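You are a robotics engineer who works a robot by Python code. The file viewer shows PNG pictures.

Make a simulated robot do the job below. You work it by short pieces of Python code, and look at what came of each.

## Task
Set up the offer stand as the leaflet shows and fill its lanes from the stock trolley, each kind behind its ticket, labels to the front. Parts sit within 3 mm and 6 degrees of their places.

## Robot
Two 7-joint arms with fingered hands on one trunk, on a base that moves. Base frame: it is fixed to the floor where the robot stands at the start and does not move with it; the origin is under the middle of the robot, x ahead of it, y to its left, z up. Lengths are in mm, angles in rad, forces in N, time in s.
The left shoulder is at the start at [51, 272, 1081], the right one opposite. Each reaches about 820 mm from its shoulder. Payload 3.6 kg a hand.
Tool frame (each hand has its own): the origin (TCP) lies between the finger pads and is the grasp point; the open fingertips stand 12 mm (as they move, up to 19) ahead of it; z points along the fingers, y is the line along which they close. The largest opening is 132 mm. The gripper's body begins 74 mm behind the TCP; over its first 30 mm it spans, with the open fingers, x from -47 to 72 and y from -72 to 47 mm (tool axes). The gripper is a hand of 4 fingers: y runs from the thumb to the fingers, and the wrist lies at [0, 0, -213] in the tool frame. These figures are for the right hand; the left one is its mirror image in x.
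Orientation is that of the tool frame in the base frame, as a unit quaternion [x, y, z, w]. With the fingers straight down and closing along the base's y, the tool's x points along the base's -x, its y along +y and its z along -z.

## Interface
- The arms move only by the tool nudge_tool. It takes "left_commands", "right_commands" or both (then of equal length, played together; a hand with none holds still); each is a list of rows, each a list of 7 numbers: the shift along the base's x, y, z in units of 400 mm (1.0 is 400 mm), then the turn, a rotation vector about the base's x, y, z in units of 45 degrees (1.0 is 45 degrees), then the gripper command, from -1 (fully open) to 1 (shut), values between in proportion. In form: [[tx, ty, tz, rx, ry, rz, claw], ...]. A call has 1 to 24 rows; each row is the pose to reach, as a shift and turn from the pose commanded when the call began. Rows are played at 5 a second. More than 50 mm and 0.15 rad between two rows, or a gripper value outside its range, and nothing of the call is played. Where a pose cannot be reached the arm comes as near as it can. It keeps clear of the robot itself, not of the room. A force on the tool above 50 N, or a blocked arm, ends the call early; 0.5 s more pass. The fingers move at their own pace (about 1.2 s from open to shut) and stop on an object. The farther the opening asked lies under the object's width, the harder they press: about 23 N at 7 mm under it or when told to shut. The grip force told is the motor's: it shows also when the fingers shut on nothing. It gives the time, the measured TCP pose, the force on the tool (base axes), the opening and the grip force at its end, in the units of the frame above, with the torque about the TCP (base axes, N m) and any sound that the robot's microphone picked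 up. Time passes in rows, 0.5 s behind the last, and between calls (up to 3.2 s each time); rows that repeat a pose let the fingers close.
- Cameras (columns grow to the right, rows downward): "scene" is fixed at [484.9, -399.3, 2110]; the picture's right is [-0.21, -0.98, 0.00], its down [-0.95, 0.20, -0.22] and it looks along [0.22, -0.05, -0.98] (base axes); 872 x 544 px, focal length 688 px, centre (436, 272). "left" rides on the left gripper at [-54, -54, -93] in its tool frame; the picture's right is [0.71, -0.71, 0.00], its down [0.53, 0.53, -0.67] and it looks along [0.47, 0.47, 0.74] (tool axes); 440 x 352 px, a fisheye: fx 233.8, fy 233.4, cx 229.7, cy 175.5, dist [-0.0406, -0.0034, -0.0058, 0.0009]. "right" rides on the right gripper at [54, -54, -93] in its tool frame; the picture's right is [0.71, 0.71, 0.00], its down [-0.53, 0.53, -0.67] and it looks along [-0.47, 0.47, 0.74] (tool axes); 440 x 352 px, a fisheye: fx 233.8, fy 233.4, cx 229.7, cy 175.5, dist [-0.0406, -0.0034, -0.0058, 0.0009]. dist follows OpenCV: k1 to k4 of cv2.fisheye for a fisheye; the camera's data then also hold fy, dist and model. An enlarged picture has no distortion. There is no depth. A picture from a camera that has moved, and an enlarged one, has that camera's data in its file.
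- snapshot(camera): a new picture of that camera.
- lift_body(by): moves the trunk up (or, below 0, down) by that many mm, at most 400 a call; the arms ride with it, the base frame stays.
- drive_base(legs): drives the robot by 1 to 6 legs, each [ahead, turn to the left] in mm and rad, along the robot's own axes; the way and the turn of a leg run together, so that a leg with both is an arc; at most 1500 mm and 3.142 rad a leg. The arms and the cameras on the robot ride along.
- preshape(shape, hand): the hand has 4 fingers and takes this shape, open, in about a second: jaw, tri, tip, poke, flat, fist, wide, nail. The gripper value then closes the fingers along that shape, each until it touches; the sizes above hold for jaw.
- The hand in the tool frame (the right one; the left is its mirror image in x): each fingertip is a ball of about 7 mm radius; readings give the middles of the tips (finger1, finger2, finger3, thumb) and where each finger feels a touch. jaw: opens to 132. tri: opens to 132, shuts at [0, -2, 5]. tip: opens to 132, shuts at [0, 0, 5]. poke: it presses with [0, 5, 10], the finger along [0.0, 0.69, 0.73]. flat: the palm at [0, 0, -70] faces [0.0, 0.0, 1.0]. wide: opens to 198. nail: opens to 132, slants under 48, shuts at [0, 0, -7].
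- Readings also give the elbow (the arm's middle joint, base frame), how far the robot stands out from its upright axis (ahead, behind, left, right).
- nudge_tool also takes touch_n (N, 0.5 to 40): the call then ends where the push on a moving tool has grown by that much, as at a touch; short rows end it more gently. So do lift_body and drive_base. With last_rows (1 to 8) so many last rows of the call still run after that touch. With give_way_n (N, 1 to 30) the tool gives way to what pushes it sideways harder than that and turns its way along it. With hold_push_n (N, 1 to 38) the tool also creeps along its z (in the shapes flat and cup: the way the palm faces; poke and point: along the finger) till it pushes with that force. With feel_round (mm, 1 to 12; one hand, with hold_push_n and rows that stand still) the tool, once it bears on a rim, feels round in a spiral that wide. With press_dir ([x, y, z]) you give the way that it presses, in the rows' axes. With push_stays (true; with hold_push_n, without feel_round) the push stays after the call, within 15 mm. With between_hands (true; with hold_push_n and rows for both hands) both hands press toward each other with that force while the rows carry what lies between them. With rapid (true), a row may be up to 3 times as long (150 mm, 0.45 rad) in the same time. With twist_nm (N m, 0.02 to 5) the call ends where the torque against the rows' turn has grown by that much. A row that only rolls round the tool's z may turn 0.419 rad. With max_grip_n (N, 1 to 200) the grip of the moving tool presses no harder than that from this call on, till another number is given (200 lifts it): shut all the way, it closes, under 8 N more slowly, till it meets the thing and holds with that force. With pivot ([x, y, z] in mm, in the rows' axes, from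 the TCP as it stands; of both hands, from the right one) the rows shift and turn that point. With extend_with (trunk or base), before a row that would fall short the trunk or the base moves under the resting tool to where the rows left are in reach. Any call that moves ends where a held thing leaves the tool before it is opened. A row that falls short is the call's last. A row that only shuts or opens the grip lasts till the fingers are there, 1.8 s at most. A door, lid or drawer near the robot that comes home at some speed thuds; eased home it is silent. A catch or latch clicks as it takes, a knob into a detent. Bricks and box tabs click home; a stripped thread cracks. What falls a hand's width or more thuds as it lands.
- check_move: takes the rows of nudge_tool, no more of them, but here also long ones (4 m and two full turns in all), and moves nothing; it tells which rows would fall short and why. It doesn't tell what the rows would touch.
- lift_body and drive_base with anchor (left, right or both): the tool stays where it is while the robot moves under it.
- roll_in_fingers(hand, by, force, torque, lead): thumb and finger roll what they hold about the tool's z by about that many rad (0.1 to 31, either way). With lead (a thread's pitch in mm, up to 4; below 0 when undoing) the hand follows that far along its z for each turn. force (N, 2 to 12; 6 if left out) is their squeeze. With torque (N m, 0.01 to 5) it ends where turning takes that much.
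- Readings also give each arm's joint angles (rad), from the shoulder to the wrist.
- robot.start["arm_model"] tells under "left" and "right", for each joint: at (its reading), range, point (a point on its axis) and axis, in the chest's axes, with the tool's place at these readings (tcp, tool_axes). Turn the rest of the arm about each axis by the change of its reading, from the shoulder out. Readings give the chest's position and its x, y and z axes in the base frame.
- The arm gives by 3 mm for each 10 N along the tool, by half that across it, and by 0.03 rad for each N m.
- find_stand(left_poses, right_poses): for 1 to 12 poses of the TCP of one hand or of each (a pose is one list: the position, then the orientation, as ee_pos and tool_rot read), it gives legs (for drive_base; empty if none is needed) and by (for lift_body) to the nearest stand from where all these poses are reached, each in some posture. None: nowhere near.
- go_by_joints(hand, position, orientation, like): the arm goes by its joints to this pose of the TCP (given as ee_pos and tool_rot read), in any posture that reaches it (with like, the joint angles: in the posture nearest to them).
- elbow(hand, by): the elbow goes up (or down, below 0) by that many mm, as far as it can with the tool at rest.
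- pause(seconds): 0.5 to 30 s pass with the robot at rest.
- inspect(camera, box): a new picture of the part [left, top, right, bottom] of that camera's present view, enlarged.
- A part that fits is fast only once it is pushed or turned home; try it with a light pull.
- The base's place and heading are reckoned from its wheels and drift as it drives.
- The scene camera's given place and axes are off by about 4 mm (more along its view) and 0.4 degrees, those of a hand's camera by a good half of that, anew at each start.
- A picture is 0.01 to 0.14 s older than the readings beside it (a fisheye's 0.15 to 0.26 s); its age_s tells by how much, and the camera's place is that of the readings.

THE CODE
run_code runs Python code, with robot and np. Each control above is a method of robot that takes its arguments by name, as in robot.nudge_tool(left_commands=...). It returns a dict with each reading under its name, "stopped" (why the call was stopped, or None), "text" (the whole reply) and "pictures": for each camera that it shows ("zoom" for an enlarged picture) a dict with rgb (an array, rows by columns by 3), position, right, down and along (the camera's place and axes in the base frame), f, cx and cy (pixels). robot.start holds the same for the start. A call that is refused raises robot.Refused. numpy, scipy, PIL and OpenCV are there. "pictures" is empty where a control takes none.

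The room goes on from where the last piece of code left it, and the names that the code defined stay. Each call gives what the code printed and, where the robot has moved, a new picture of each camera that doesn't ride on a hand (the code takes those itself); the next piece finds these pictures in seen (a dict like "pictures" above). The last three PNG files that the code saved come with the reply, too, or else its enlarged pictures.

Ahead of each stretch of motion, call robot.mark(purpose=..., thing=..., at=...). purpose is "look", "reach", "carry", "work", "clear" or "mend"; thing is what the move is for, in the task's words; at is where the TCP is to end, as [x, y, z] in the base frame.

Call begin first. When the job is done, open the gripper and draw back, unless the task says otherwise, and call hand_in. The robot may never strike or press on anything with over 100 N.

Request:
begin()

```text
The code runs in /workdir/runs/start0.
clock: 0.0
left_ee_pos: [418.4, 22.6, 1232.4]
left_tool_rot: [0.0, 1.0, 0.0, 0.0]
left_contact_force: [0.2, 0.2, -0.2]
left_ft_torque: [-0.01, 0.01, -0.01]
left_grip_width: 131.9
left_grasp_force: 0.1
left_shape: jaw
left_fingertips: [[-73.0, 0.0, 4.8], [0.3, 74.2, 6.1], [72.7, 0.0, 4.3], [0.3, -72.7, 4.4]]
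left_joint angles: [2.466, 0.473, -1.484, 0.806, -0.833, 2.011, -0.571]
left_elbow: [263.0, 224.0, 1308.7]
right_ee_pos: [407.3, -412.3, 1261.6]
right_tool_rot: [0.0, 1.0, -0.001, 0.0]
right_contact_force: [-0.2, 0.0, -0.1]
right_ft_torque: [-0.02, -0.03, 0.03]
right_grip_width: 131.8
right_grasp_force: 0.1
right_shape: jaw
right_fingertips: [[72.0, 0.9, 5.4], [0.9, 71.6, 5.1], [-71.1, -0.3, 5.0], [-0.1, -72.6, 5.6]]
right_joint angles: [2.822, 1.162, -2.443, 1.031, -0.731, 2.011, 1.705]
right_elbow: [154.8, -427.5, 1332.8]
trunk travel left (down, up): [-325.0, 351.0]
robot x, y, heading: [-0.0, 1.8, -0.003]
stands out: [499.0, 252.0, 338.0, 501.0]
chest position: [17.6, 0.3, 1047.5]
chest axes: [[0.9969, 0.0, -0.0787], [0.0, 1.0, 0.0], [0.0787, 0.0, 0.9969]]
at 0 s; pictures: scene
```

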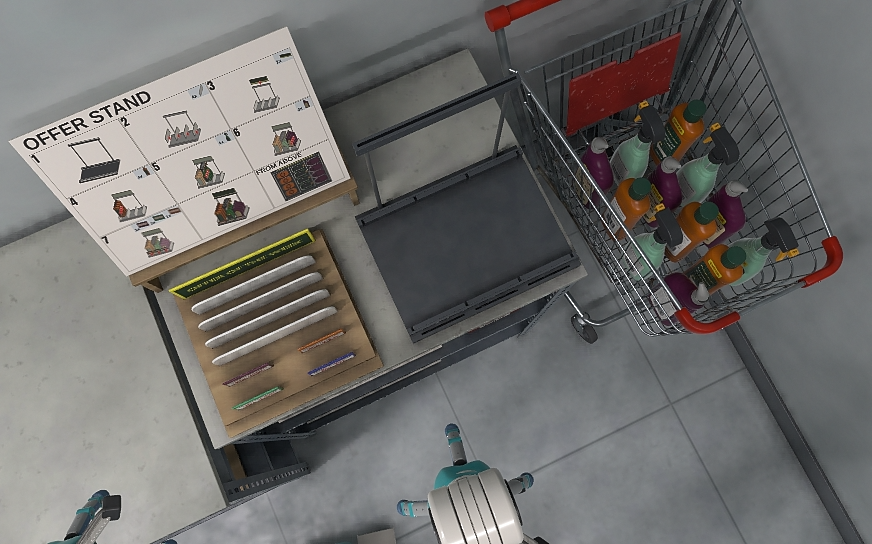

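```python
from PIL import Image
print(robot.start.keys())
print(robot.start['arm_model'])
def sv(p,name):
    Image.fromarray(np.asarray(p['rgb']).astype(np.uint8)).save(name)
r=robot.inspect(camera='scene',box=[0,20,370,290]); z=r['pictures']['zoom']; sv(z,'a.png'); print({k:v for k,v in z.items() if k!='rgb'}, z['rgb'].shape)
r=robot.inspect(camera='scene',box=[150,210,400,450]); sv(r['pictures']['zoom'],'b.png')
r=robot.inspect(camera='scene',box=[340,60,600,350]); sv(r['pictures']['zoom'],'c.png')
```

```text
dict_keys(['stopped', 'text', 'clock', 'left_ee_pos', 'left_tool_rot', 'left_contact_force', 'left_ft_torque', 'left_grip_width', 'left_grasp_force', 'left_shape', 'left_fingertips', 'left_joint angles', 'left_elbow', 'right_ee_pos', 'right_tool_rot', 'right_contact_force', 'right_ft_torque', 'right_grip_width', 'right_grasp_force', 'right_shape', 'right_fingertips', 'right_joint angles', 'right_elbow', 'trunk travel left (down, up)', 'robot x, y, heading', 'stands out', 'chest position', 'chest axes', 'pictures', 'arm_model'])
{'left': {'at': [2.46598, 0.47246, -1.48318, 0.80704, -0.832, 2.01132, -0.57037], 'range': [[-1.15192, 2.96706], [-0.40143, 2.56563], [-2.56563, 2.56563], [0.03491, 2.51327], [-2.86234, 2.86234], [-2.00713, 2.00713], [-3.00197, 3.00197]], 'point': [[19.0, 214.6, 1.4], [31.6, 272.1, 35.6], [89.2, 266.2, 109.2], [224.7, 223.4, 277.6], [278.7, 172.0, 339.1], [367.5, 22.9, 429.9], [371.8, 22.9, 375.1]], 'axis': [[0.0002, -0.9554, -0.2955], [-0.7809, -0.1848, 0.5968], [-0.6154, 0.0631, -0.7857], [0.7873, 0.0982, -0.6087], [-0.4535, 0.761, -0.4638], [0.8389, 0.5402, 0.066], [-0.0787, 0.0004, 0.9969]], 'slides': [False, False, False, False, False, False, False], 'tcp': [384.2, 22.9, 217.7], 'tool_axes': [[-0.9969, -0.0003, -0.0787], [-0.0003, 1.0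, -0.0004], [0.0787, -0.0004, -0.9969]]}, 'right': {'at': [2.82255, 1.16187, -2.44346, 1.03166, -0.73164, 2.01132, 1.70536], 'range': [[-1.15192, 2.96706], [-0.40143, 2.56563], [-2.56563, 2.56563], [0.03491, 2.51327], [-2.86234, 2.86234], [-2.00713, 2.00713], [-3.00197, 3.00197]], 'point': [[19.0, -214.5, 1.5], [25.3, -271.0, 38.9], [44.3, -321.8, 115.2], [114.5, -426.6, 295.8], [185.6, -436.0, 360.6], [354.1, -412.3, 457.7], [358.4, -412.3, 402.8]], 'axis': [[-0.0002, -0.9553, 0.2956], [0.9498, -0.0927, -0.2989], [0.2036, -0.5424, 0.8151], [-0.4284, 0.6992, 0.5723], [0.86, 0.1212, 0.4957], [-0.1336, 0.991, -0.0105], [0.0788, 0.0001, -0.9969]], 'slides': [False, False, False, False, False, False, False], 'tcp': [370.8, -412.3, 245.4], 'tool_axes': [[-0.9969, 0.0002, -0.0788], [0.0001, 1.0, 0.0001], [0.0788, 0.0001, -0.9969]]}}
{'position': array([ 484.9, -399.3, 2110. ]), 'right': array([-0.2078, -0.9782,  0.    ]), 'down': array([-0.9539,  0.2026, -0.2215]), 'along': array([ 0.2167, -0.046 , -0.9752]), 'f': 1387.2, 'cx': 878.5, 'cy': 507.7, 'age_s': 0.116} (544, 872, 3)
at 0 s; pictures: a.png, b.png, c.png
```

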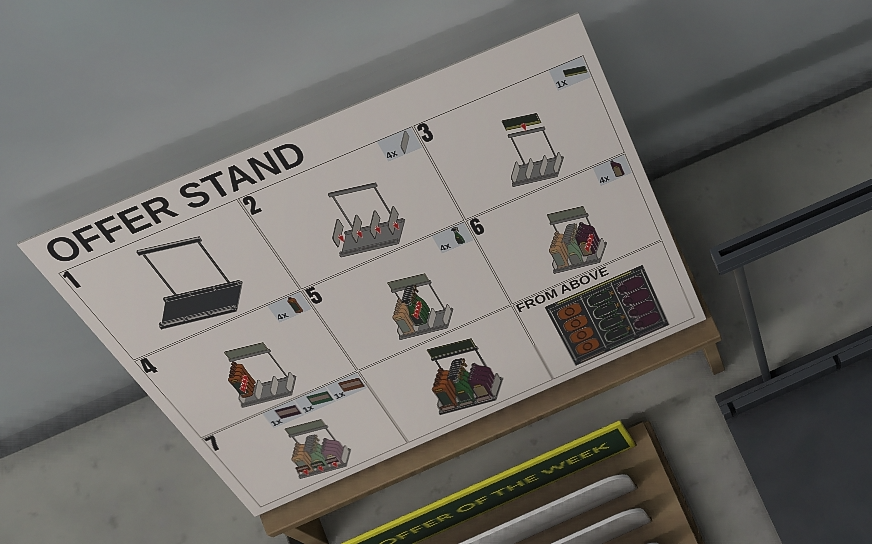

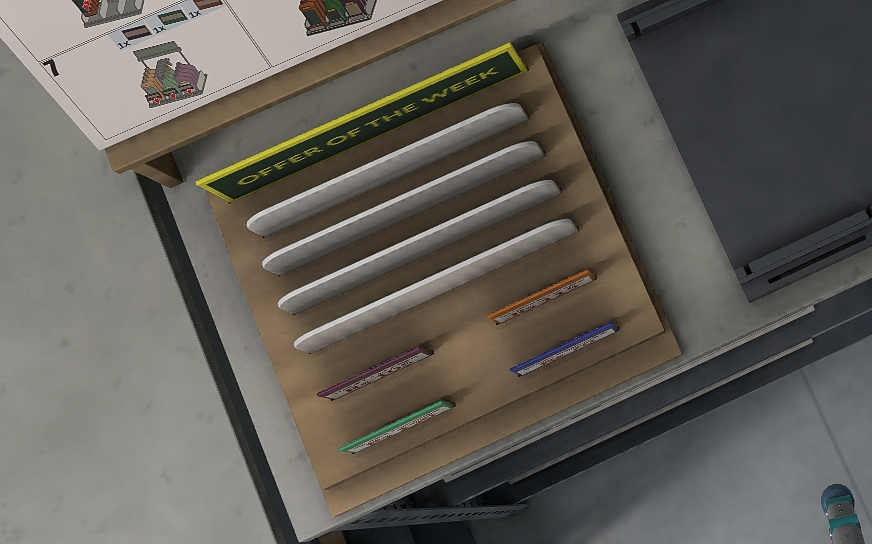

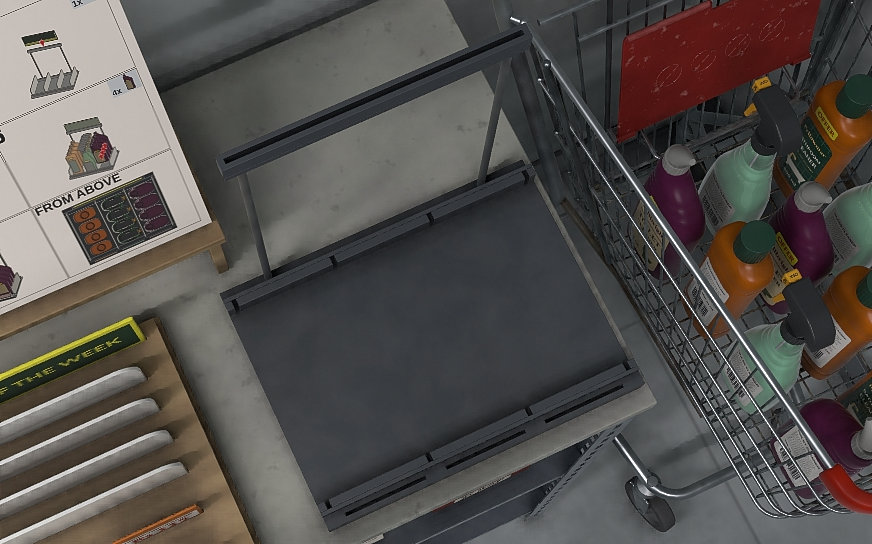

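```python
def zoom(cam,box,name=None):
    r=robot.inspect(camera=cam,box=box); z=r['pictures']['zoom']
    if name: sv(z,name)
    return z
zoom('scene',[130,70,230,160],'a.png')
zoom('scene',[215,40,315,130],'b.png')
zoom('scene',[245,100,345,210],'c.png')
```

```text
at 0 s; pictures: a.png, b.png, c.png
```

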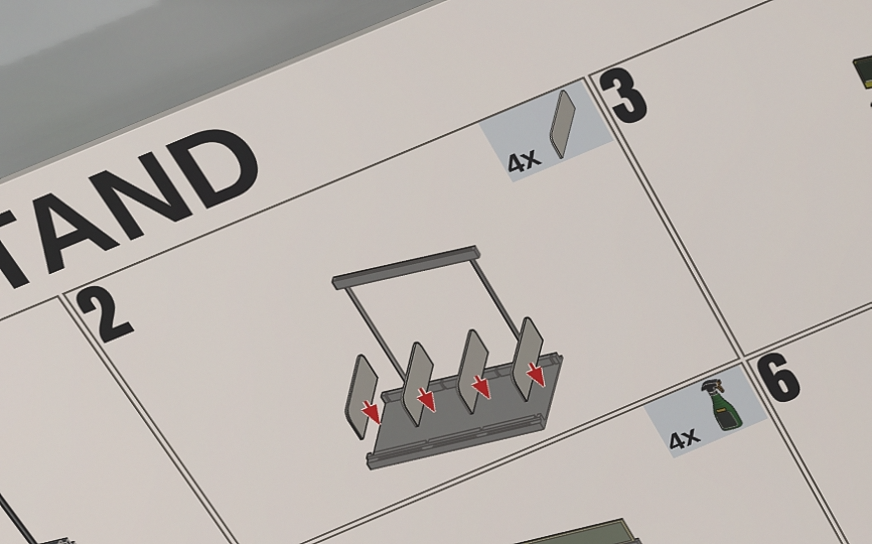

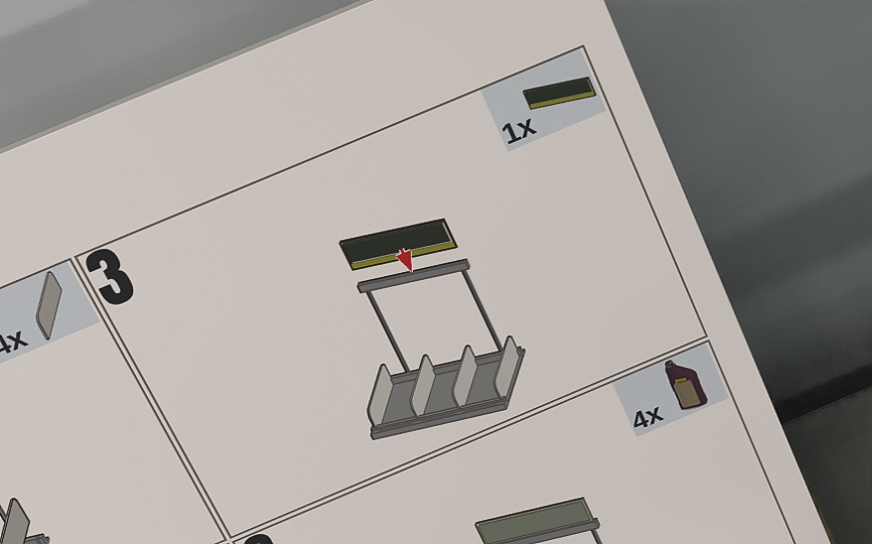

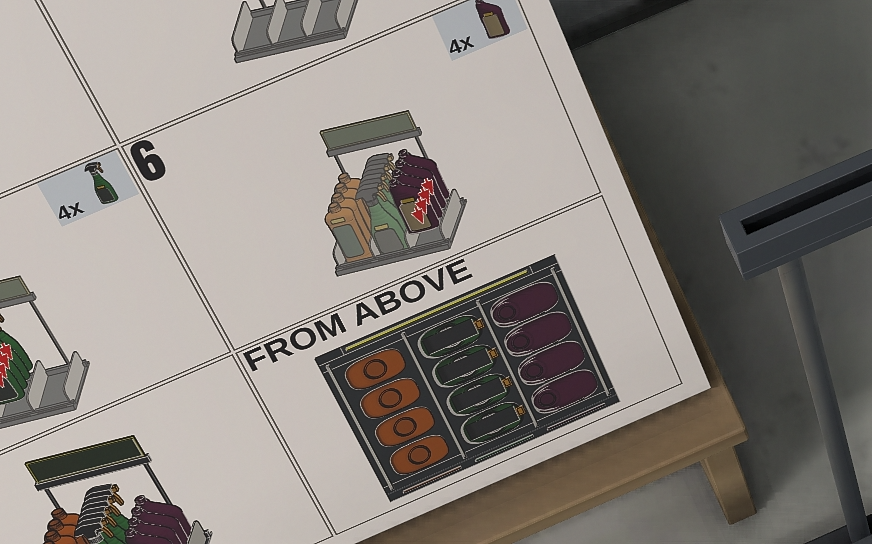

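```python
zoom('scene',[85,160,185,230],'a.png')
zoom('scene',[160,130,260,230],'b.png')
zoom('scene',[110,195,210,270],'c.png')
```

```text
at 0 s; pictures: a.png, b.png, c.png
```

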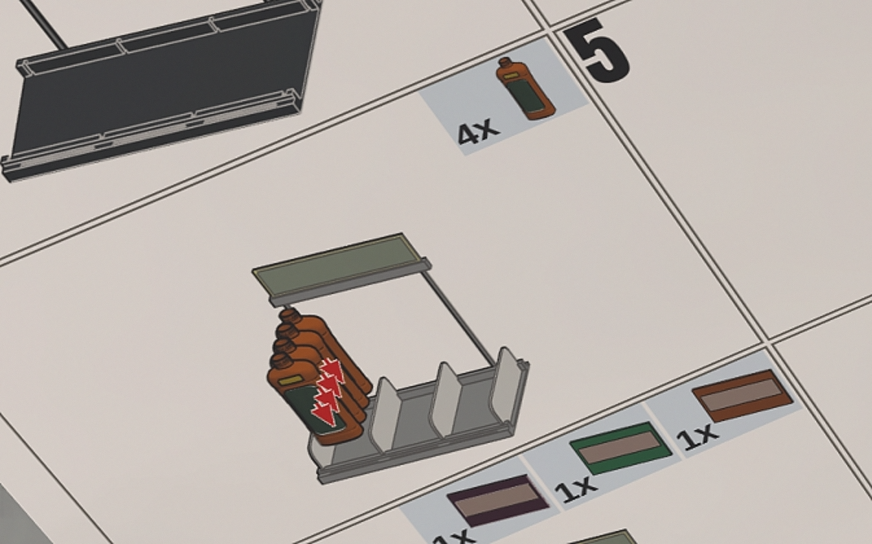

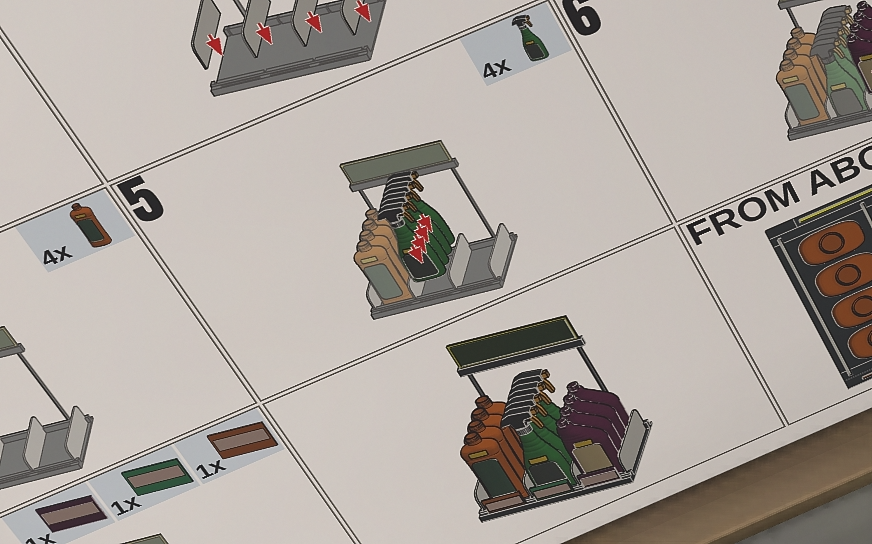

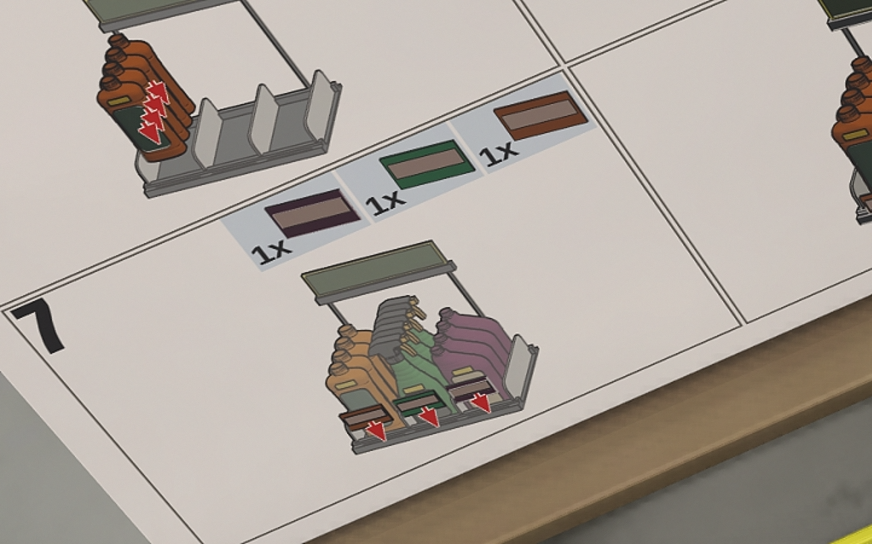

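```python
zoom('scene',[560,80,820,330],'a.png')
zoom('scene',[215,320,370,420],'b.png')
zoom('scene',[500,0,872,380],'c.png')
```

```text
at 0 s; pictures: a.png, b.png, c.png
```

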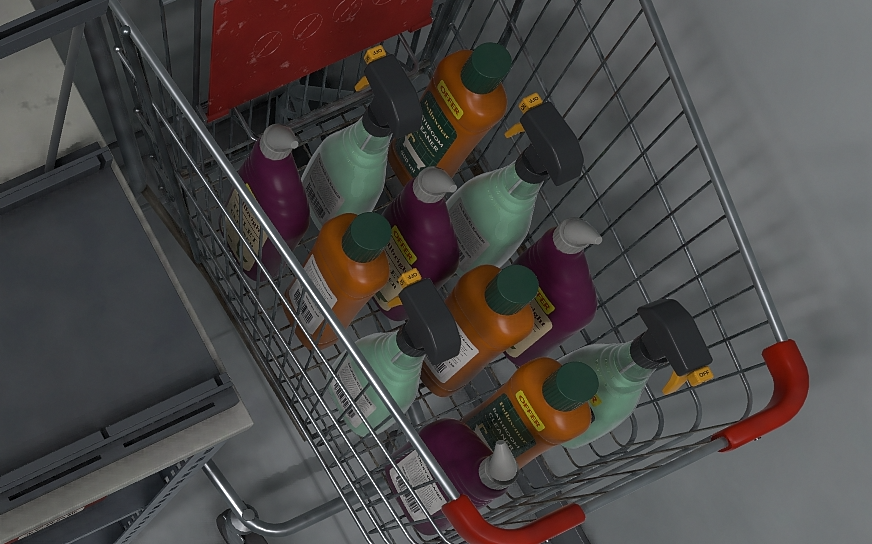

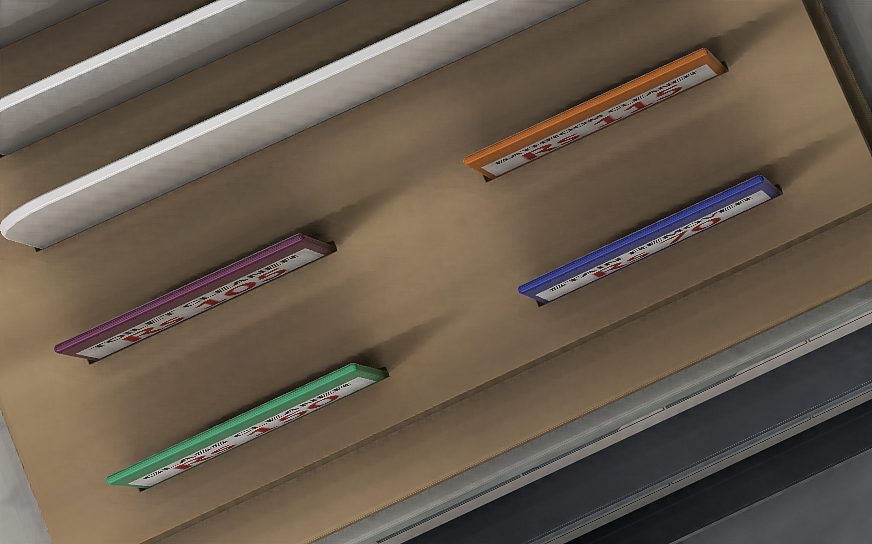

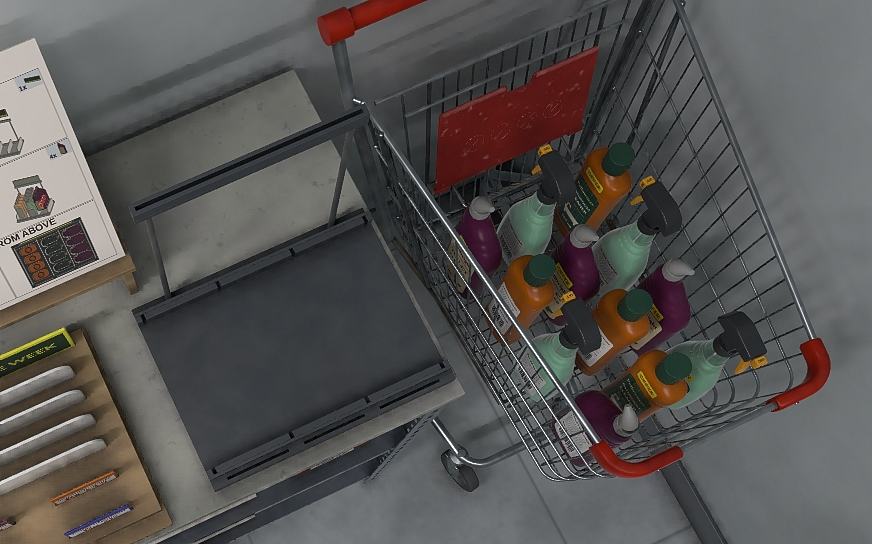

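```python
pl=robot.snapshot(camera='left')['pictures']['left']; sv(pl,'a.png')
pr=robot.snapshot(camera='right')['pictures']['right']; sv(pr,'b.png')
print({k:v for k,v in pl.items() if k!='rgb'})
print({k:v for k,v in pr.items() if k!='rgb'})
ps=robot.snapshot(camera='scene')['pictures']['scene']
print({k:v for k,v in ps.items() if k!='rgb'})
print(robot.start['text'])
```

```text
{'position': array([ 471.5,  -31.1, 1325.3]), 'right': array([-7.072e-01, -7.070e-01,  4.000e-04]), 'down': array([-0.5256,  0.526 ,  0.6686]), 'along': array([-0.4729,  0.4726, -0.7436]), 'f': 233.8, 'cx': 229.7, 'cy': 175.5, 'fy': 233.4, 'dist': array([-0.0406, -0.0034, -0.0058,  0.0009]), 'model': 'fisheye', 'age_s': 0.179}
{'position': array([ 354. , -466.5, 1353.8]), 'right': array([-7.059e-01,  7.083e-01,  1.000e-04]), 'down': array([0.5269, 0.5251, 0.6684]), 'along': array([ 0.4734,  0.4718, -0.7439]), 'f': 233.8, 'cx': 229.7, 'cy': 175.5, 'fy': 233.4, 'dist': array([-0.0406, -0.0034, -0.0058,  0.0009]), 'model': 'fisheye', 'age_s': 0.185}
{'position': array([ 484.9, -399.3, 2110. ]), 'right': array([-0.2078, -0.9782,  0.    ]), 'down': array([-0.9539,  0.2026, -0.2215]), 'along': array([ 0.2167, -0.046 , -0.9752]), 'f': 688.5, 'cx': 436.0, 'cy': 272.0, 'age_s': 0.116}
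clock: 0.0
left_ee_pos: [418.4, 22.6, 1232.4]
left_tool_rot: [0.0, 1.0, 0.0, 0.0]
left_contact_force: [0.2, 0.2, -0.2]
left_ft_torque: [-0.01, 0.01, -0.01]
left_grip_width: 131.9
left_grasp_force: 0.1
left_shape: jaw
left_fingertips: [[-73.0, 0.0, 4.8], [0.3, 74.2, 6.1], [72.7, 0.0, 4.3], [0.3, -72.7, 4.4]]
left_joint angles: [2.466, 0.473, -1.484, 0.806, -0.833, 2.011, -0.571]
left_elbow: [263.0, 224.0, 1308.7]
right_ee_pos: [407.3, -412.3, 1261.6]
right_tool_rot: [0.0, 1.0, -0.001, 0.0]
right_contact_force: [-0.2, 0.0, -0.1]
right_ft_torque: [-0.02, -0.03, 0.03]
right_grip_width: 131.8
right_grasp_force: 0.1
right_shape: jaw
right_fingertips: [[72.0, 0.9, 5.4], [0.9, 71.6, 5.1], [-71.1, -0.3, 5.0], [-0.1, -72.6, 5.6]]
right_joint angles: [2.822, 1.162, -2.443, 1.031, -0.731, 2.011, 1.705]
right_elbow: [154.8, -427.5, 1332.8]
trunk travel left (down, up): [-325.0, 351.0]
robot x, y, heading: [-0.0, 1.8, -0.003]
stands out: [499.0, 252.0, 338.0, 501.0]
chest position: [17.6, 0.3, 1047.5]
chest axes: [[0.9969, 0.0, -0.0787], [0.0, 1.0, 0.0], [0.0787, 0.0, 0.9969]]
at 0 s; pictures: a.png, b.png
```

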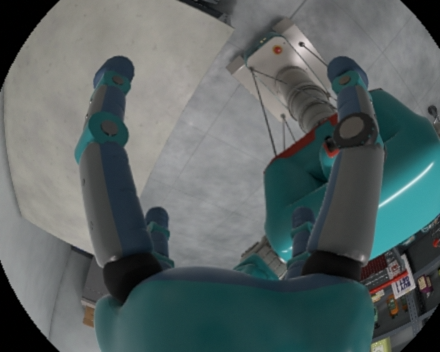

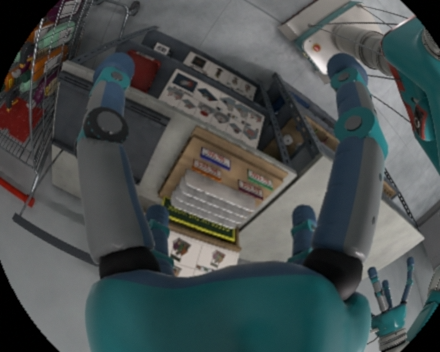

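```python
zr1=zoom('right',[150,120,300,250],'a.png')
zr2=zoom('right',[20,50,190,230],'b.png')
zr3=zoom('right',[0,0,120,190],'c.png')
for z in (zr1,zr2,zr3): print({k:v for k,v in z.items() if k!='rgb'},z['rgb'].shape)
```

```text
{'position': array([ 354. , -466.5, 1353.8]), 'right': array([-7.059e-01,  7.083e-01,  1.000e-04]), 'down': array([0.5269, 0.5251, 0.6684]), 'along': array([ 0.4734,  0.4718, -0.7439]), 'f': 631.8, 'cx': 234.7, 'cy': 190.1, 'age_s': 0.185} (440, 440, 3)
{'position': array([ 354. , -466.5, 1353.8]), 'right': array([-7.059e-01,  7.083e-01,  1.000e-04]), 'down': array([0.5269, 0.5251, 0.6684]), 'along': array([ 0.4734,  0.4718, -0.7439]), 'f': 276.1, 'cx': 487.6, 'cy': 315.1, 'age_s': 0.185} (440, 440, 3)
{'position': array([ 354. , -466.5, 1353.8]), 'right': array([-7.059e-01,  7.083e-01,  1.000e-04]), 'down': array([0.5269, 0.5251, 0.6684]), 'along': array([ 0.4734,  0.4718, -0.7439]), 'f': 195.4, 'cx': 418.8, 'cy': 418.8, 'age_s': 0.185} (440, 440, 3)
at 0 s; pictures: a.png, b.png, c.png
```

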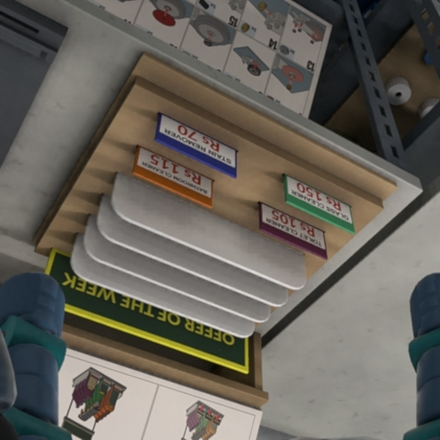

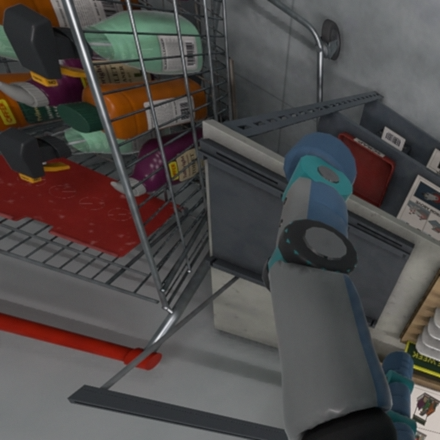

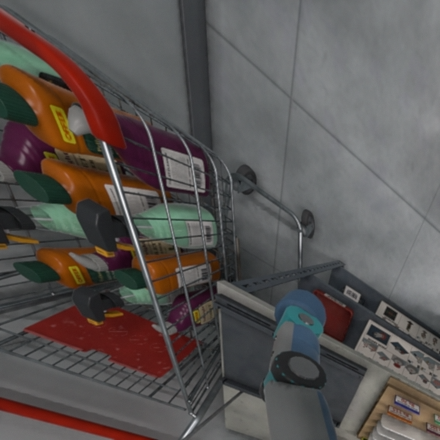

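```python
import cv2
from scipy.spatial.transform import Rotation as Rot
np.set_printoptions(precision=1,suppress=True,linewidth=150)
def ray(p,u,v):
    if p.get('model')=='fisheye':
        K=np.array([[p['f'],0,p['cx']],[0,p['fy'],p['cy']],[0,0,1.]])
        q=cv2.fisheye.undistortPoints(np.array([[[u,v]]],float),K,np.array(p['dist'],float))[0,0]
        x,y=q
    else:
        x=(u-p['cx'])/p['f']; y=(v-p['cy'])/p.get('fy',p['f'])
    d=np.array(p['right'])*x+np.array(p['down'])*y+np.array(p['along'])
    return np.array(p['position'],float),d/np.linalg.norm(d)
def proj(p,X):
    X=np.atleast_2d(np.array(X,float))-np.array(p['position'])
    c=np.stack([X@np.array(p['right']),X@np.array(p['down']),X@np.array(p['along'])],1)
    if p.get('model')=='fisheye':
        r=np.hypot(c[:,0],c[:,1]); th=np.arctan2(r,c[:,2]); k=p['dist']
        td=th*(1+k[0]*th**2+k[1]*th**4+k[2]*th**6+k[3]*th**8)
        s=td/np.maximum(r,1e-9)
        return np.stack([p['cx']+p['f']*c[:,0]*s,p['cy']+p['fy']*c[:,1]*s],1)
    return np.stack([p['cx']+p['f']*c[:,0]/c[:,2],p['cy']+p.get('fy',p['f'])*c[:,1]/c[:,2]],1)
def onz(p,u,v,z):
    o,d=ray(p,u,v); return o+d*(z-o[2])/d[2]
def onplane(p,u,v,P,n):
    o,d=ray(p,u,v); n=np.array(n,float); return o+d*((np.array(P)-o)@n)/(d@n)
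def tri(*obs):
    A=np.zeros((3,3));b=np.zeros(3);R=[]
    for p,u,v in obs:
        o,d=ray(p,u,v); M=np.eye(3)-np.outer(d,d); A+=M; b+=M@o; R.append((o,M))
    X=np.linalg.solve(A,b)
    return X,[round(float(np.linalg.norm(M@(X-o))),1) for o,M in R]
def big(p,name,s=2,grid=0):
    im=cv2.resize(np.asarray(p['rgb']).astype(np.uint8),None,fx=s,fy=s,interpolation=cv2.INTER_CUBIC)
    Image.fromarray(im).save(name)
zs1=zoom('scene',[150,210,400,450])
zs2=zoom('scene',[340,60,600,350])
zr4=zoom('right',[180,135,280,215])
big(zr4,'a.png'); big(zr2,'b.png')
print({k:v for k,v in zr4.items() if k!='rgb'})
```

```text
{'position': array([ 354. , -466.5, 1353.8]), 'right': array([-0.7,  0.7,  0. ]), 'down': array([0.5, 0.5, 0.7]), 'along': array([ 0.5,  0.5, -0.7]), 'f': 1000.0, 'cx': 218.4, 'cy': 222.1, 'age_s': 0.185}
at 0 s; pictures: a.png, b.png
```

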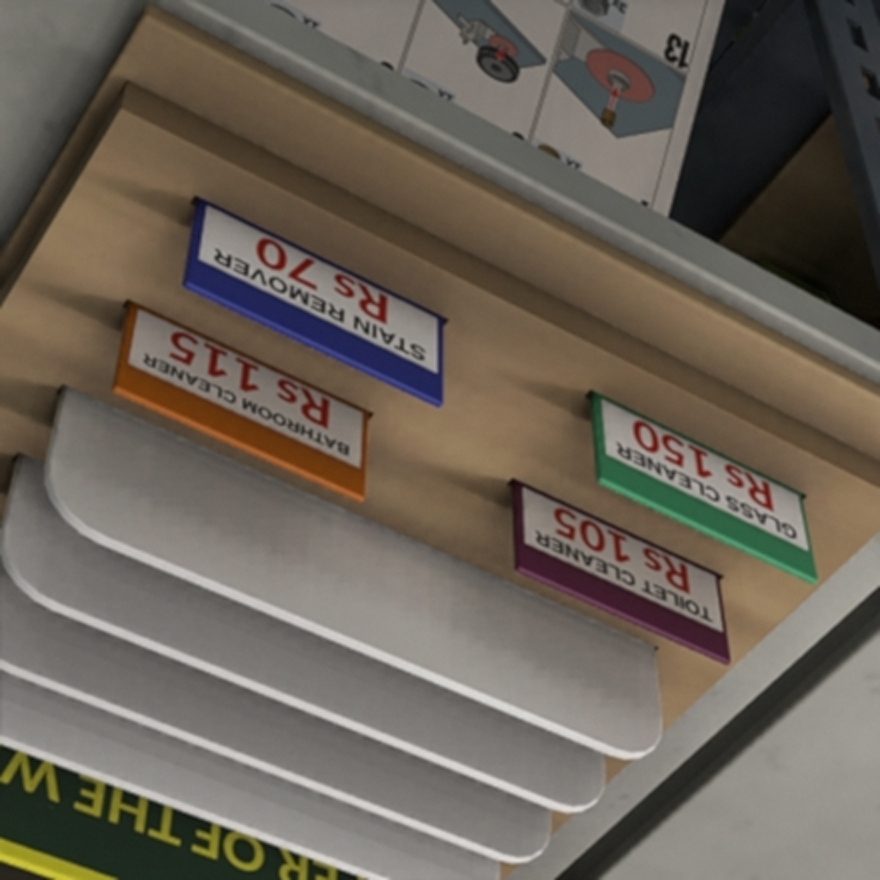

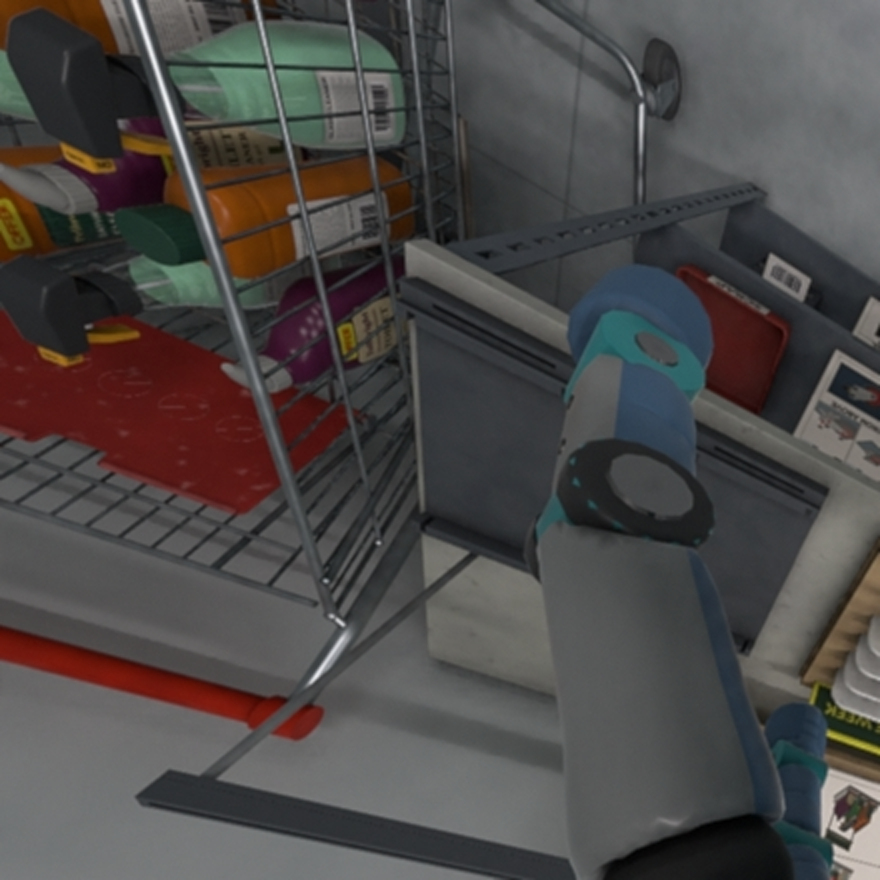

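```python
zt=zoom('scene',[215,320,370,420])
def h(u,v): return ((u-0.5)/2,(v-0.5)/2)
pts={'blueTR':((762,177),(184,288)),'blueTL':((519,290),(442,405)),'blueBR':((782,192),(195,200)),'blueBL':((540,305),(447,318)),
'orTR':((707,49),(113,392)),'orTL':((464,161),(364,499)),'orBR':((728,70),(126,302)),'orBL':((488,181),(372,413)),
'grTR':((355,364),(599,484)),'grTL':((107,480),(817,580)),'grBR':((388,375),(589,393)),'grBL':((141,490),(805,495)),
'puTR':((302,235),(515,572)),'puTL':((55,349),(730,662)),'puBR':((336,251),(511,481)),'puBL':((92,363),(722,576))}
for k,(a,b) in pts.items():
    print(k,*tri((zt,*a),(zr4,*h(*b))))
print('tray FR',tri((zs1,681,353),(zr4,*h(150,8))))
print('tray upper FR',tri((zs1,664,331),(zr4,*h(122,104))))
print('table FR',tri((zs2,655,405),(zr2,*h(406,243))))
print('stand FR',tri((zs2,644,383),(zr2,*h(400,282))))
print('stand FL',tri((zs2,329,531),(zr2,*h(829,487))))
print('stand BR',tri((zs2,524,160),(zr2,*h(420,530))))
print('rail R',tri((zs2,523,26),(zr2,*h(137,797))))
print('table BR',tri((ps,469,49),(zr2,*h(430,655))))
print('table FL',tri((zs1,300,541),(zr1,422,187)))
```

```text
blueTR [ 638.6 -283.   921. ] [2.1, 2.1]
blueTL [ 619.8 -202.   919.2] [1.6, 1.6]
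blueBR [ 637.4 -284.7  882.5] [2.2, 2.2]
blueBL [ 618.1 -201.4  880.1] [1.6, 1.6]
orTR [ 682.6 -272.8  919.4] [2.4, 2.4]
orTL [ 663.8 -191.2  917.5] [1.7, 1.7]
orBR [ 680.9 -274.6  881. ] [2.0, 2.0]
orBL [ 661.3 -191.5  880.3] [1.7, 1.7]
grTR [ 607.5 -148.4  921.4] [1.5, 1.5]
grTL [588.8 -66.6 917.7] [1.0, 1.0]
grBR [ 606.1 -150.4  882.7] [1.0, 1.0]
grBL [586.9 -66.6 880.6] [0.8, 0.8]
puTR [ 651.1 -138.2  920.4] [1.2, 1.2]
puTL [632.4 -56.3 917.7] [1.0, 1.0]
puBR [ 649.3 -140.1  882. ] [1.0, 1.0]
puBL [630.1 -56.8 880.7] [0.9, 0.9]
tray FR (array([ 611.7, -326.3,  857.5]), [2.6, 2.6])
tray upper FR (array([ 629.6, -318.1,  877.9]), [2.1, 2.1])
table FR (array([ 700.6, -731.6,  846.8]), [3.0, 3.0])
stand FR (array([ 721.9, -721.7,  863.1]), [3.6, 3.6])
stand FL (array([ 642.3, -387.7,  849.8]), [2.1, 2.1])
stand BR (array([ 978.8, -662.6,  856.3]), [2.6, 2.6])
rail R (array([ 973.3, -628.2, 1156.5]), [0.3, 0.3])
table BR (array([1208.4, -617.4,  842.8]), [4.2, 4.2])
table FL (array([531.4,  -8. , 848.9]), [0.8, 0.8])
at 0 s; pictures: 023_zoom.png
```

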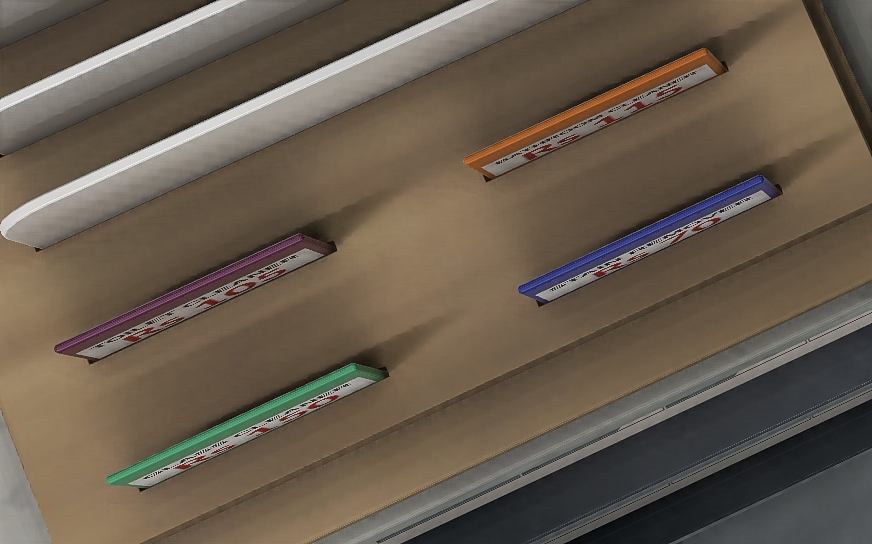

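```python
zA=zoom('scene',[345,140,535,250],'a.png')
zB=zoom('scene',[400,240,600,355],'b.png')
zC=zoom('scene',[345,65,535,175],'c.png')
for z in (zA,zB,zC): print(z['f'],z['cx'],z['cy'])
```

```text
3160.0 417.6 625.4
3002.0 157.0 160.8
3160.0 417.6 969.6
at 0 s; pictures: a.png, b.png, c.png
```

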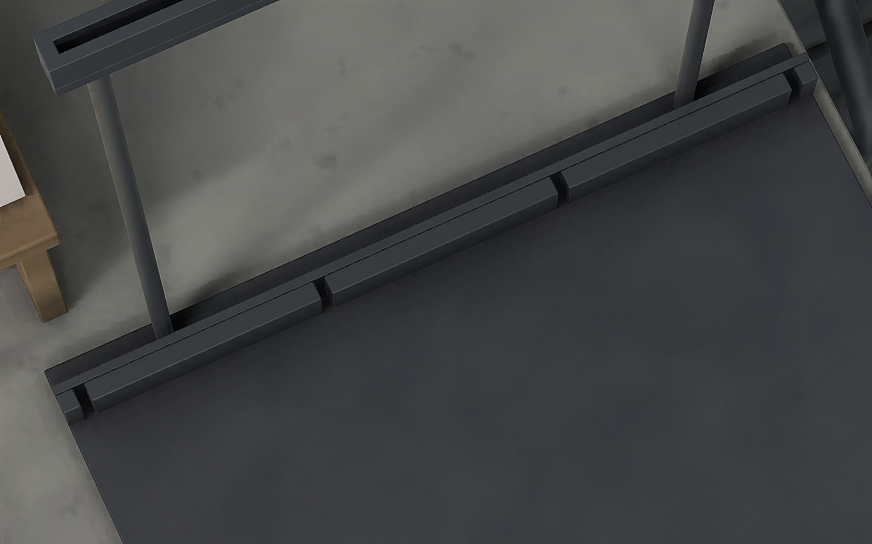

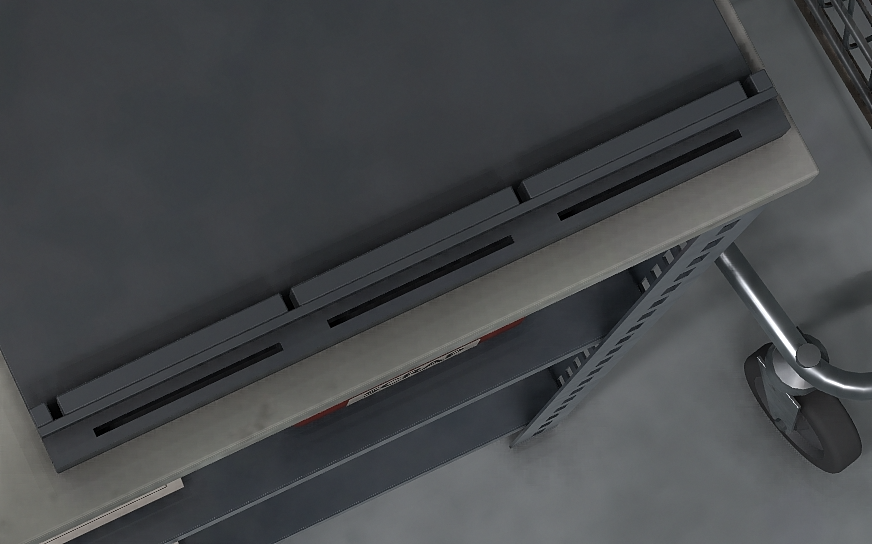

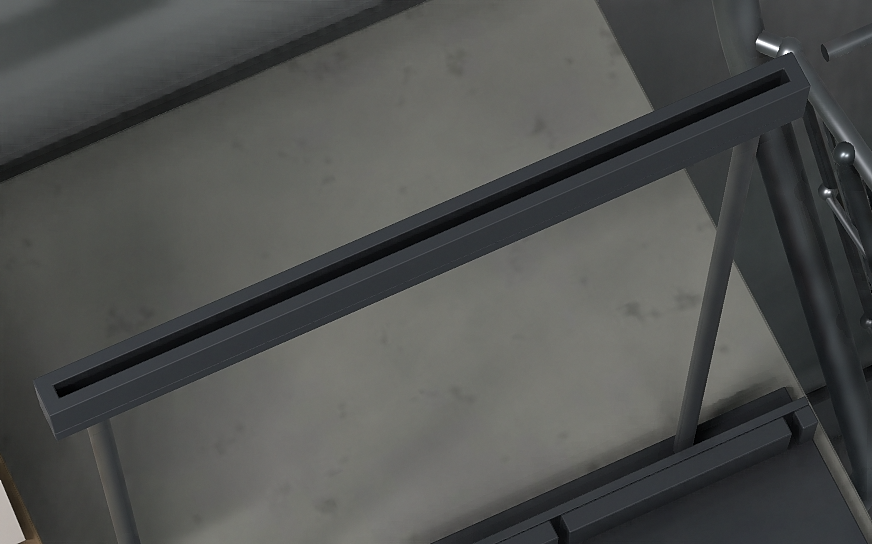

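```python
TH=np.radians(13.2)
def RZ(t): return np.array([[np.cos(t),-np.sin(t),0],[np.sin(t),np.cos(t),0],[0,0,1]])
def toT(X): return np.array(X)@RZ(TH)
def fromT(X): return np.array(X)@RZ(TH).T
def show(p,pts,z):
    for k,(u,v) in pts.items(): print(k,toT(onz(p,u,v,z)))
print('back slots'); show(zA,{'1a':(73,388),'1b':(83,384),'1a_f':(80,406),'1b_f':(90,400),'2a':(312,283),'2b':(323,278),'2af':(319,298),'2bf':(330,293),'3a':(550,177),'3b':(561,172),'3af':(557,192),'3bf':(568,187),'4a':(783,73),'4b':(794,68),'4af':(791,88),'4bf':(801,83),'wallL':(54,388),'wallR':(806,54)},876)
print('front slots'); show(zB,{'1a':(46,403),'1b':(56,398),'1af':(53,421),'1bf':(63,416),'2a':(280,293),'2b':(290,289),'2af':(288,311),'2bf':(298,306),'3a':(511,187),'3b':(521,182),'3af':(519,204),'3bf':(530,199),'4a':(738,81),'4b':(748,76),'4af':(747,98),'4bf':(758,93)},876)
print('ticket slots'); show(zB,{'1a':(93,428),'1b':(96,437),'1c':(279,343),'1d':(283,351),'2a':(327,320),'2b':(331,328),'2c':(511,235),'2d':(514,243),'3a':(557,213),'3b':(561,221),'3c':(738,129),'3d':(742,137),'FL':(57,473),'FR':(790,129)},868)
print('header'); show(zC,{'a':(53,385),'b':(58,398),'c':(785,68),'d':(791,81),'L0':(33,380),'L1':(49,415),'R0':(793,52),'R1':(810,85)},1156)
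print('tickets')
for k,(a,b) in pts.items(): print(k,toT(tri((zt,*a),(zr4,*h(*b)))[0]))
zD=zoom('scene',[165,220,350,375],'a.png')
zD1=zoom('scene',[160,270,260,375],'b.png')
zD2=zoom('scene',[270,222,360,325],'c.png')
```

```text
back slots
1a [ 784.1 -533.9  876. ]
1b [ 783.9 -538.3  876. ]
1a_f [ 775.9 -533.4  876. ]
1b_f [ 776.5 -538.1  876. ]
2a [ 783.5 -640.9  876. ]
2b [ 783.5 -645.9  876. ]
2af [ 776.4 -640.8  876. ]
2bf [ 776.4 -645.8  876. ]
3a [ 783.4 -749.3  876. ]
3b [ 783.5 -754.4  876. ]
3af [ 776.3 -749.1  876. ]
3bf [ 776.3 -754.2  876. ]
4a [ 783.5 -857.2  876. ]
4b [ 783.5 -862.3  876. ]
4af [ 776.1 -857.2  876. ]
4bf [ 776.3 -862.   876. ]
wallL [ 787.4 -526.9  876. ]
wallR [ 787.  -869.7  876. ]
front slots
1a [ 561.1 -533.4  876. ]
1b [ 561.2 -538.   876. ]
1af [ 553.1 -532.9  876. ]
1bf [ 553.2 -537.5  876. ]
2a [ 561.5 -641.1  876. ]
2b [ 561.3 -645.6  876. ]
2af [ 553.2 -640.8  876. ]
2bf [ 553.4 -645.5  876. ]
3a [ 561.  -748.7  876. ]
3b [ 561.1 -753.5  876. ]
3af [ 553.  -748.5  876. ]
3bf [ 552.9 -753.6  876. ]
4a [ 561.1 -856.5  876. ]
4b [ 561.2 -861.3  876. ]
4af [ 552.9 -856.5  876. ]
4bf [ 552.8 -861.7  876. ]
ticket slots
1a [ 544.4 -547.   868. ]
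1b [ 540.5 -546.5  868. ]
1c [ 543.7 -632.5  868. ]
1d [ 540.  -632.5  868. ]
2a [ 544.  -654.9  868. ]
2b [ 540.2 -654.9  868. ]
2c [ 543.6 -741.   868. ]
2d [ 540.  -740.6  868. ]
3a [ 543.8 -762.9  868. ]
3b [ 540.  -762.8  868. ]
3c [ 543.6 -849.   868. ]
3d [ 539.8 -848.9  868. ]
FL [ 533.8 -525.6  868. ]
FR [ 534.2 -869.   868. ]
header
a [ 802.5 -567.5 1156. ]
b [ 797.7 -567.2 1156. ]
c [ 802.2 -832.  1156. ]
d [ 797.1 -831.7 1156. ]
L0 [ 806.8 -562.4 1156. ]
L1 [ 793.5 -562.2 1156. ]
R0 [ 806.3 -837.  1156. ]
R1 [ 793.2 -836.7 1156. ]
tickets
blueTR [ 557.1 -421.3  921. ]
blueTL [ 557.3 -338.2  919.2]
blueBR [ 555.5 -422.7  882.5]
blueBL [ 555.7 -337.2  880.1]
orTR [ 602.3 -421.5  919.4]
orTL [ 602.6 -337.8  917.5]
orBR [ 600.2 -422.9  881. ]
orBL [ 600.2 -337.4  880.3]
grTR [ 557.6 -283.2  921.4]
grTL [ 558.1 -199.3  917.7]
grBR [ 555.8 -284.9  882.7]
grBL [ 556.1 -198.9  880.6]
puTR [ 602.3 -283.3  920.4]
puTL [ 602.8 -199.2  917.7]
puBR [ 600.1 -284.6  882. ]
puBL [ 600.5 -199.2  880.7]
at 0 s; pictures: a.png, b.png, c.png
```

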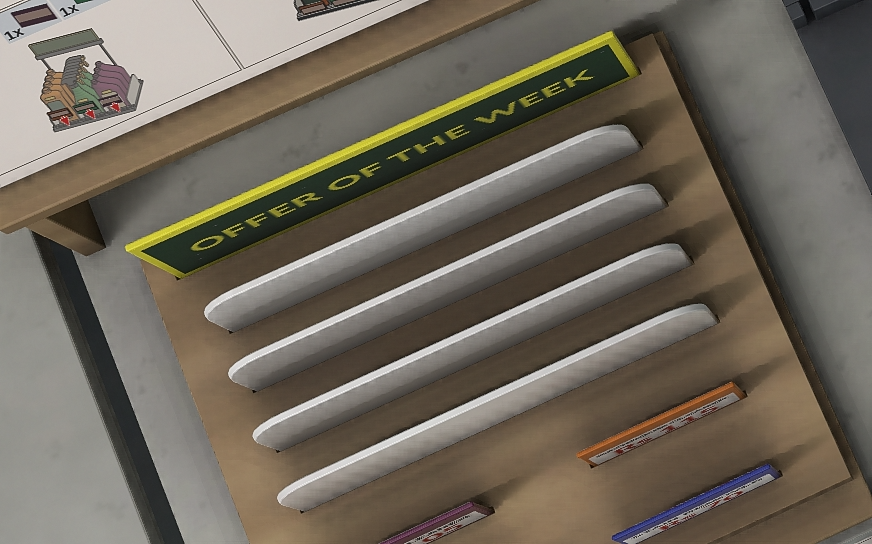

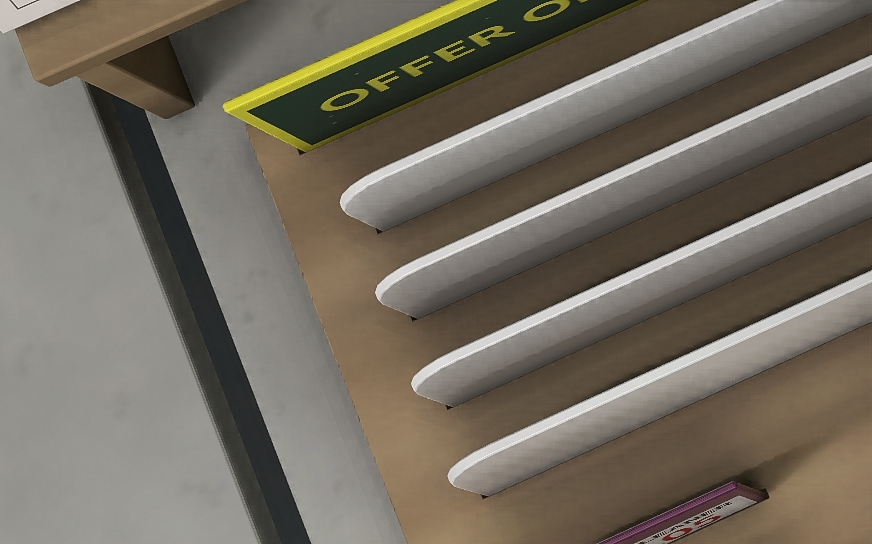

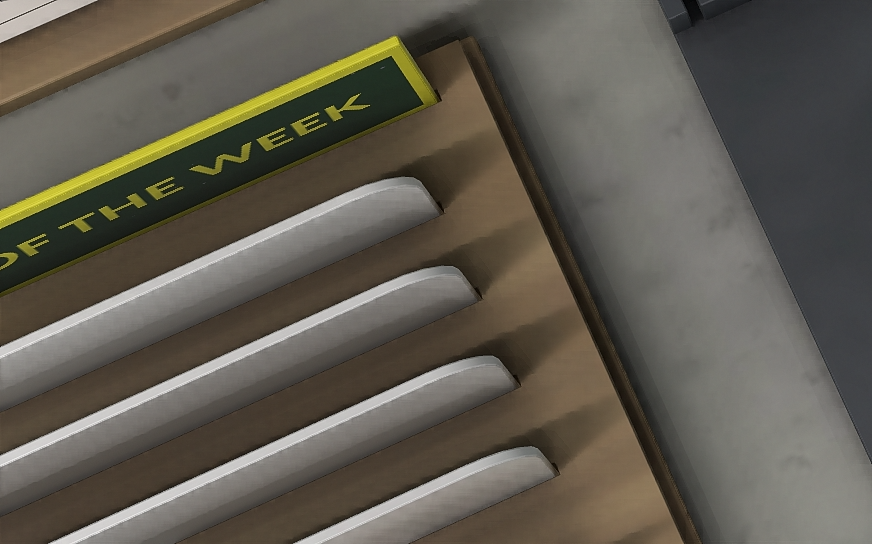

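```python
show(zD2,{'d4':(443,213),'d3':(482,299),'d2':(520,386),'d1':(559,473),'h':(441,100),'trayBR':(459,41)},880)
show(zD1,{'d4':(378,233),'d3':(413,320),'d2':(448,409),'d1':(484,498),'h':(301,154)},880)
for z in (930,940,950,960):
    print(z); show(zD2,{'d4top':(300,217),'d3top':(300,324),'d2top':(300,431),'d1top':(400,492),'hTR':(400,37)},z); show(zD1,{'hTL':(222,104)},z)
print('hTL',toT(tri((zD1,224,110),(zr1,249,374))[0]),tri((zD1,224,110),(zr1,249,374))[1])
# divider 1 top edge front from right cam, on plane
for u,v in [(150,563),(400,667),(600,752)]:
    for a in (640,645):
        print(a,toT(onplane(zr4,*h(u,v),fromT([a,0,0]),fromT([1,0,0]))))
for u,v in [(64,387),(657,648)]:
    print(toT(onz(zr4,*h(u,v),880)))
zE=zoom('scene',[570,90,730,250],'a.png')
zF=zoom('scene',[620,170,820,330],'b.png')
zr5=zoom('right',[10,20,90,130]); big(zr5,'c.png')
```

```text
d4 [ 743.9 -427.1  880. ]
d3 [ 709.9 -427.4  880. ]
d2 [ 676.2 -427.2  880. ]
d1 [ 642.6 -427.3  880. ]
h [ 781.7 -442.4  880. ]
trayBR [ 798.8 -456.5  880. ]
d4 [ 744.1 -196.8  880. ]
d3 [ 710.4 -196.9  880. ]
d2 [ 676.3 -196.8  880. ]
d1 [ 642.5 -196.9  880. ]
h [ 781.8 -182.4  880. ]
930
d4top [ 748.2 -386.3  930. ]
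d3top [ 714.4 -372.4  930. ]
d2top [ 681.1 -358.6  930. ]
d1top [ 648.4 -380.5  930. ]
hTR [ 791.6 -440.8  930. ]
hTL [ 793.  -177.2  930. ]
940
d4top [ 745.1 -387.3  940. ]
d3top [ 711.6 -373.4  940. ]
d2top [ 678.6 -359.8  940. ]
d1top [ 646.1 -381.5  940. ]
hTR [ 788.1 -441.3  940. ]
hTL [ 789.5 -179.9  940. ]
950
d4top [ 742.  -388.3  950. ]
d3top [ 708.8 -374.5  950. ]
d2top [ 676. -361.  950.]
d1top [ 643.8 -382.5  950. ]
hTR [ 784.6 -441.8  950. ]
hTL [ 786.  -182.7  950. ]
960
d4top [ 738.8 -389.2  960. ]
d3top [ 706.  -375.6  960. ]
d2top [ 673.5 -362.2  960. ]
d1top [ 641.6 -383.5  960. ]
hTR [ 781.2 -442.3  960. ]
hTL [ 782.5 -185.4  960. ]
hTL [ 782.7 -181.2  950.6] [1.8, 1.8]
640 [ 640.  -386.3  938.5]
645 [ 645.  -384.5  933.3]
640 [ 640.  -300.4  939. ]
645 [ 645.  -297.4  933.9]
640 [ 640.  -225.1  940.3]
645 [ 645.  -221.3  935.1]
[ 640.7 -422.5  880. ]
[ 641.3 -195.5  880. ]
at 0 s; pictures: a.png, b.png, c.png
```

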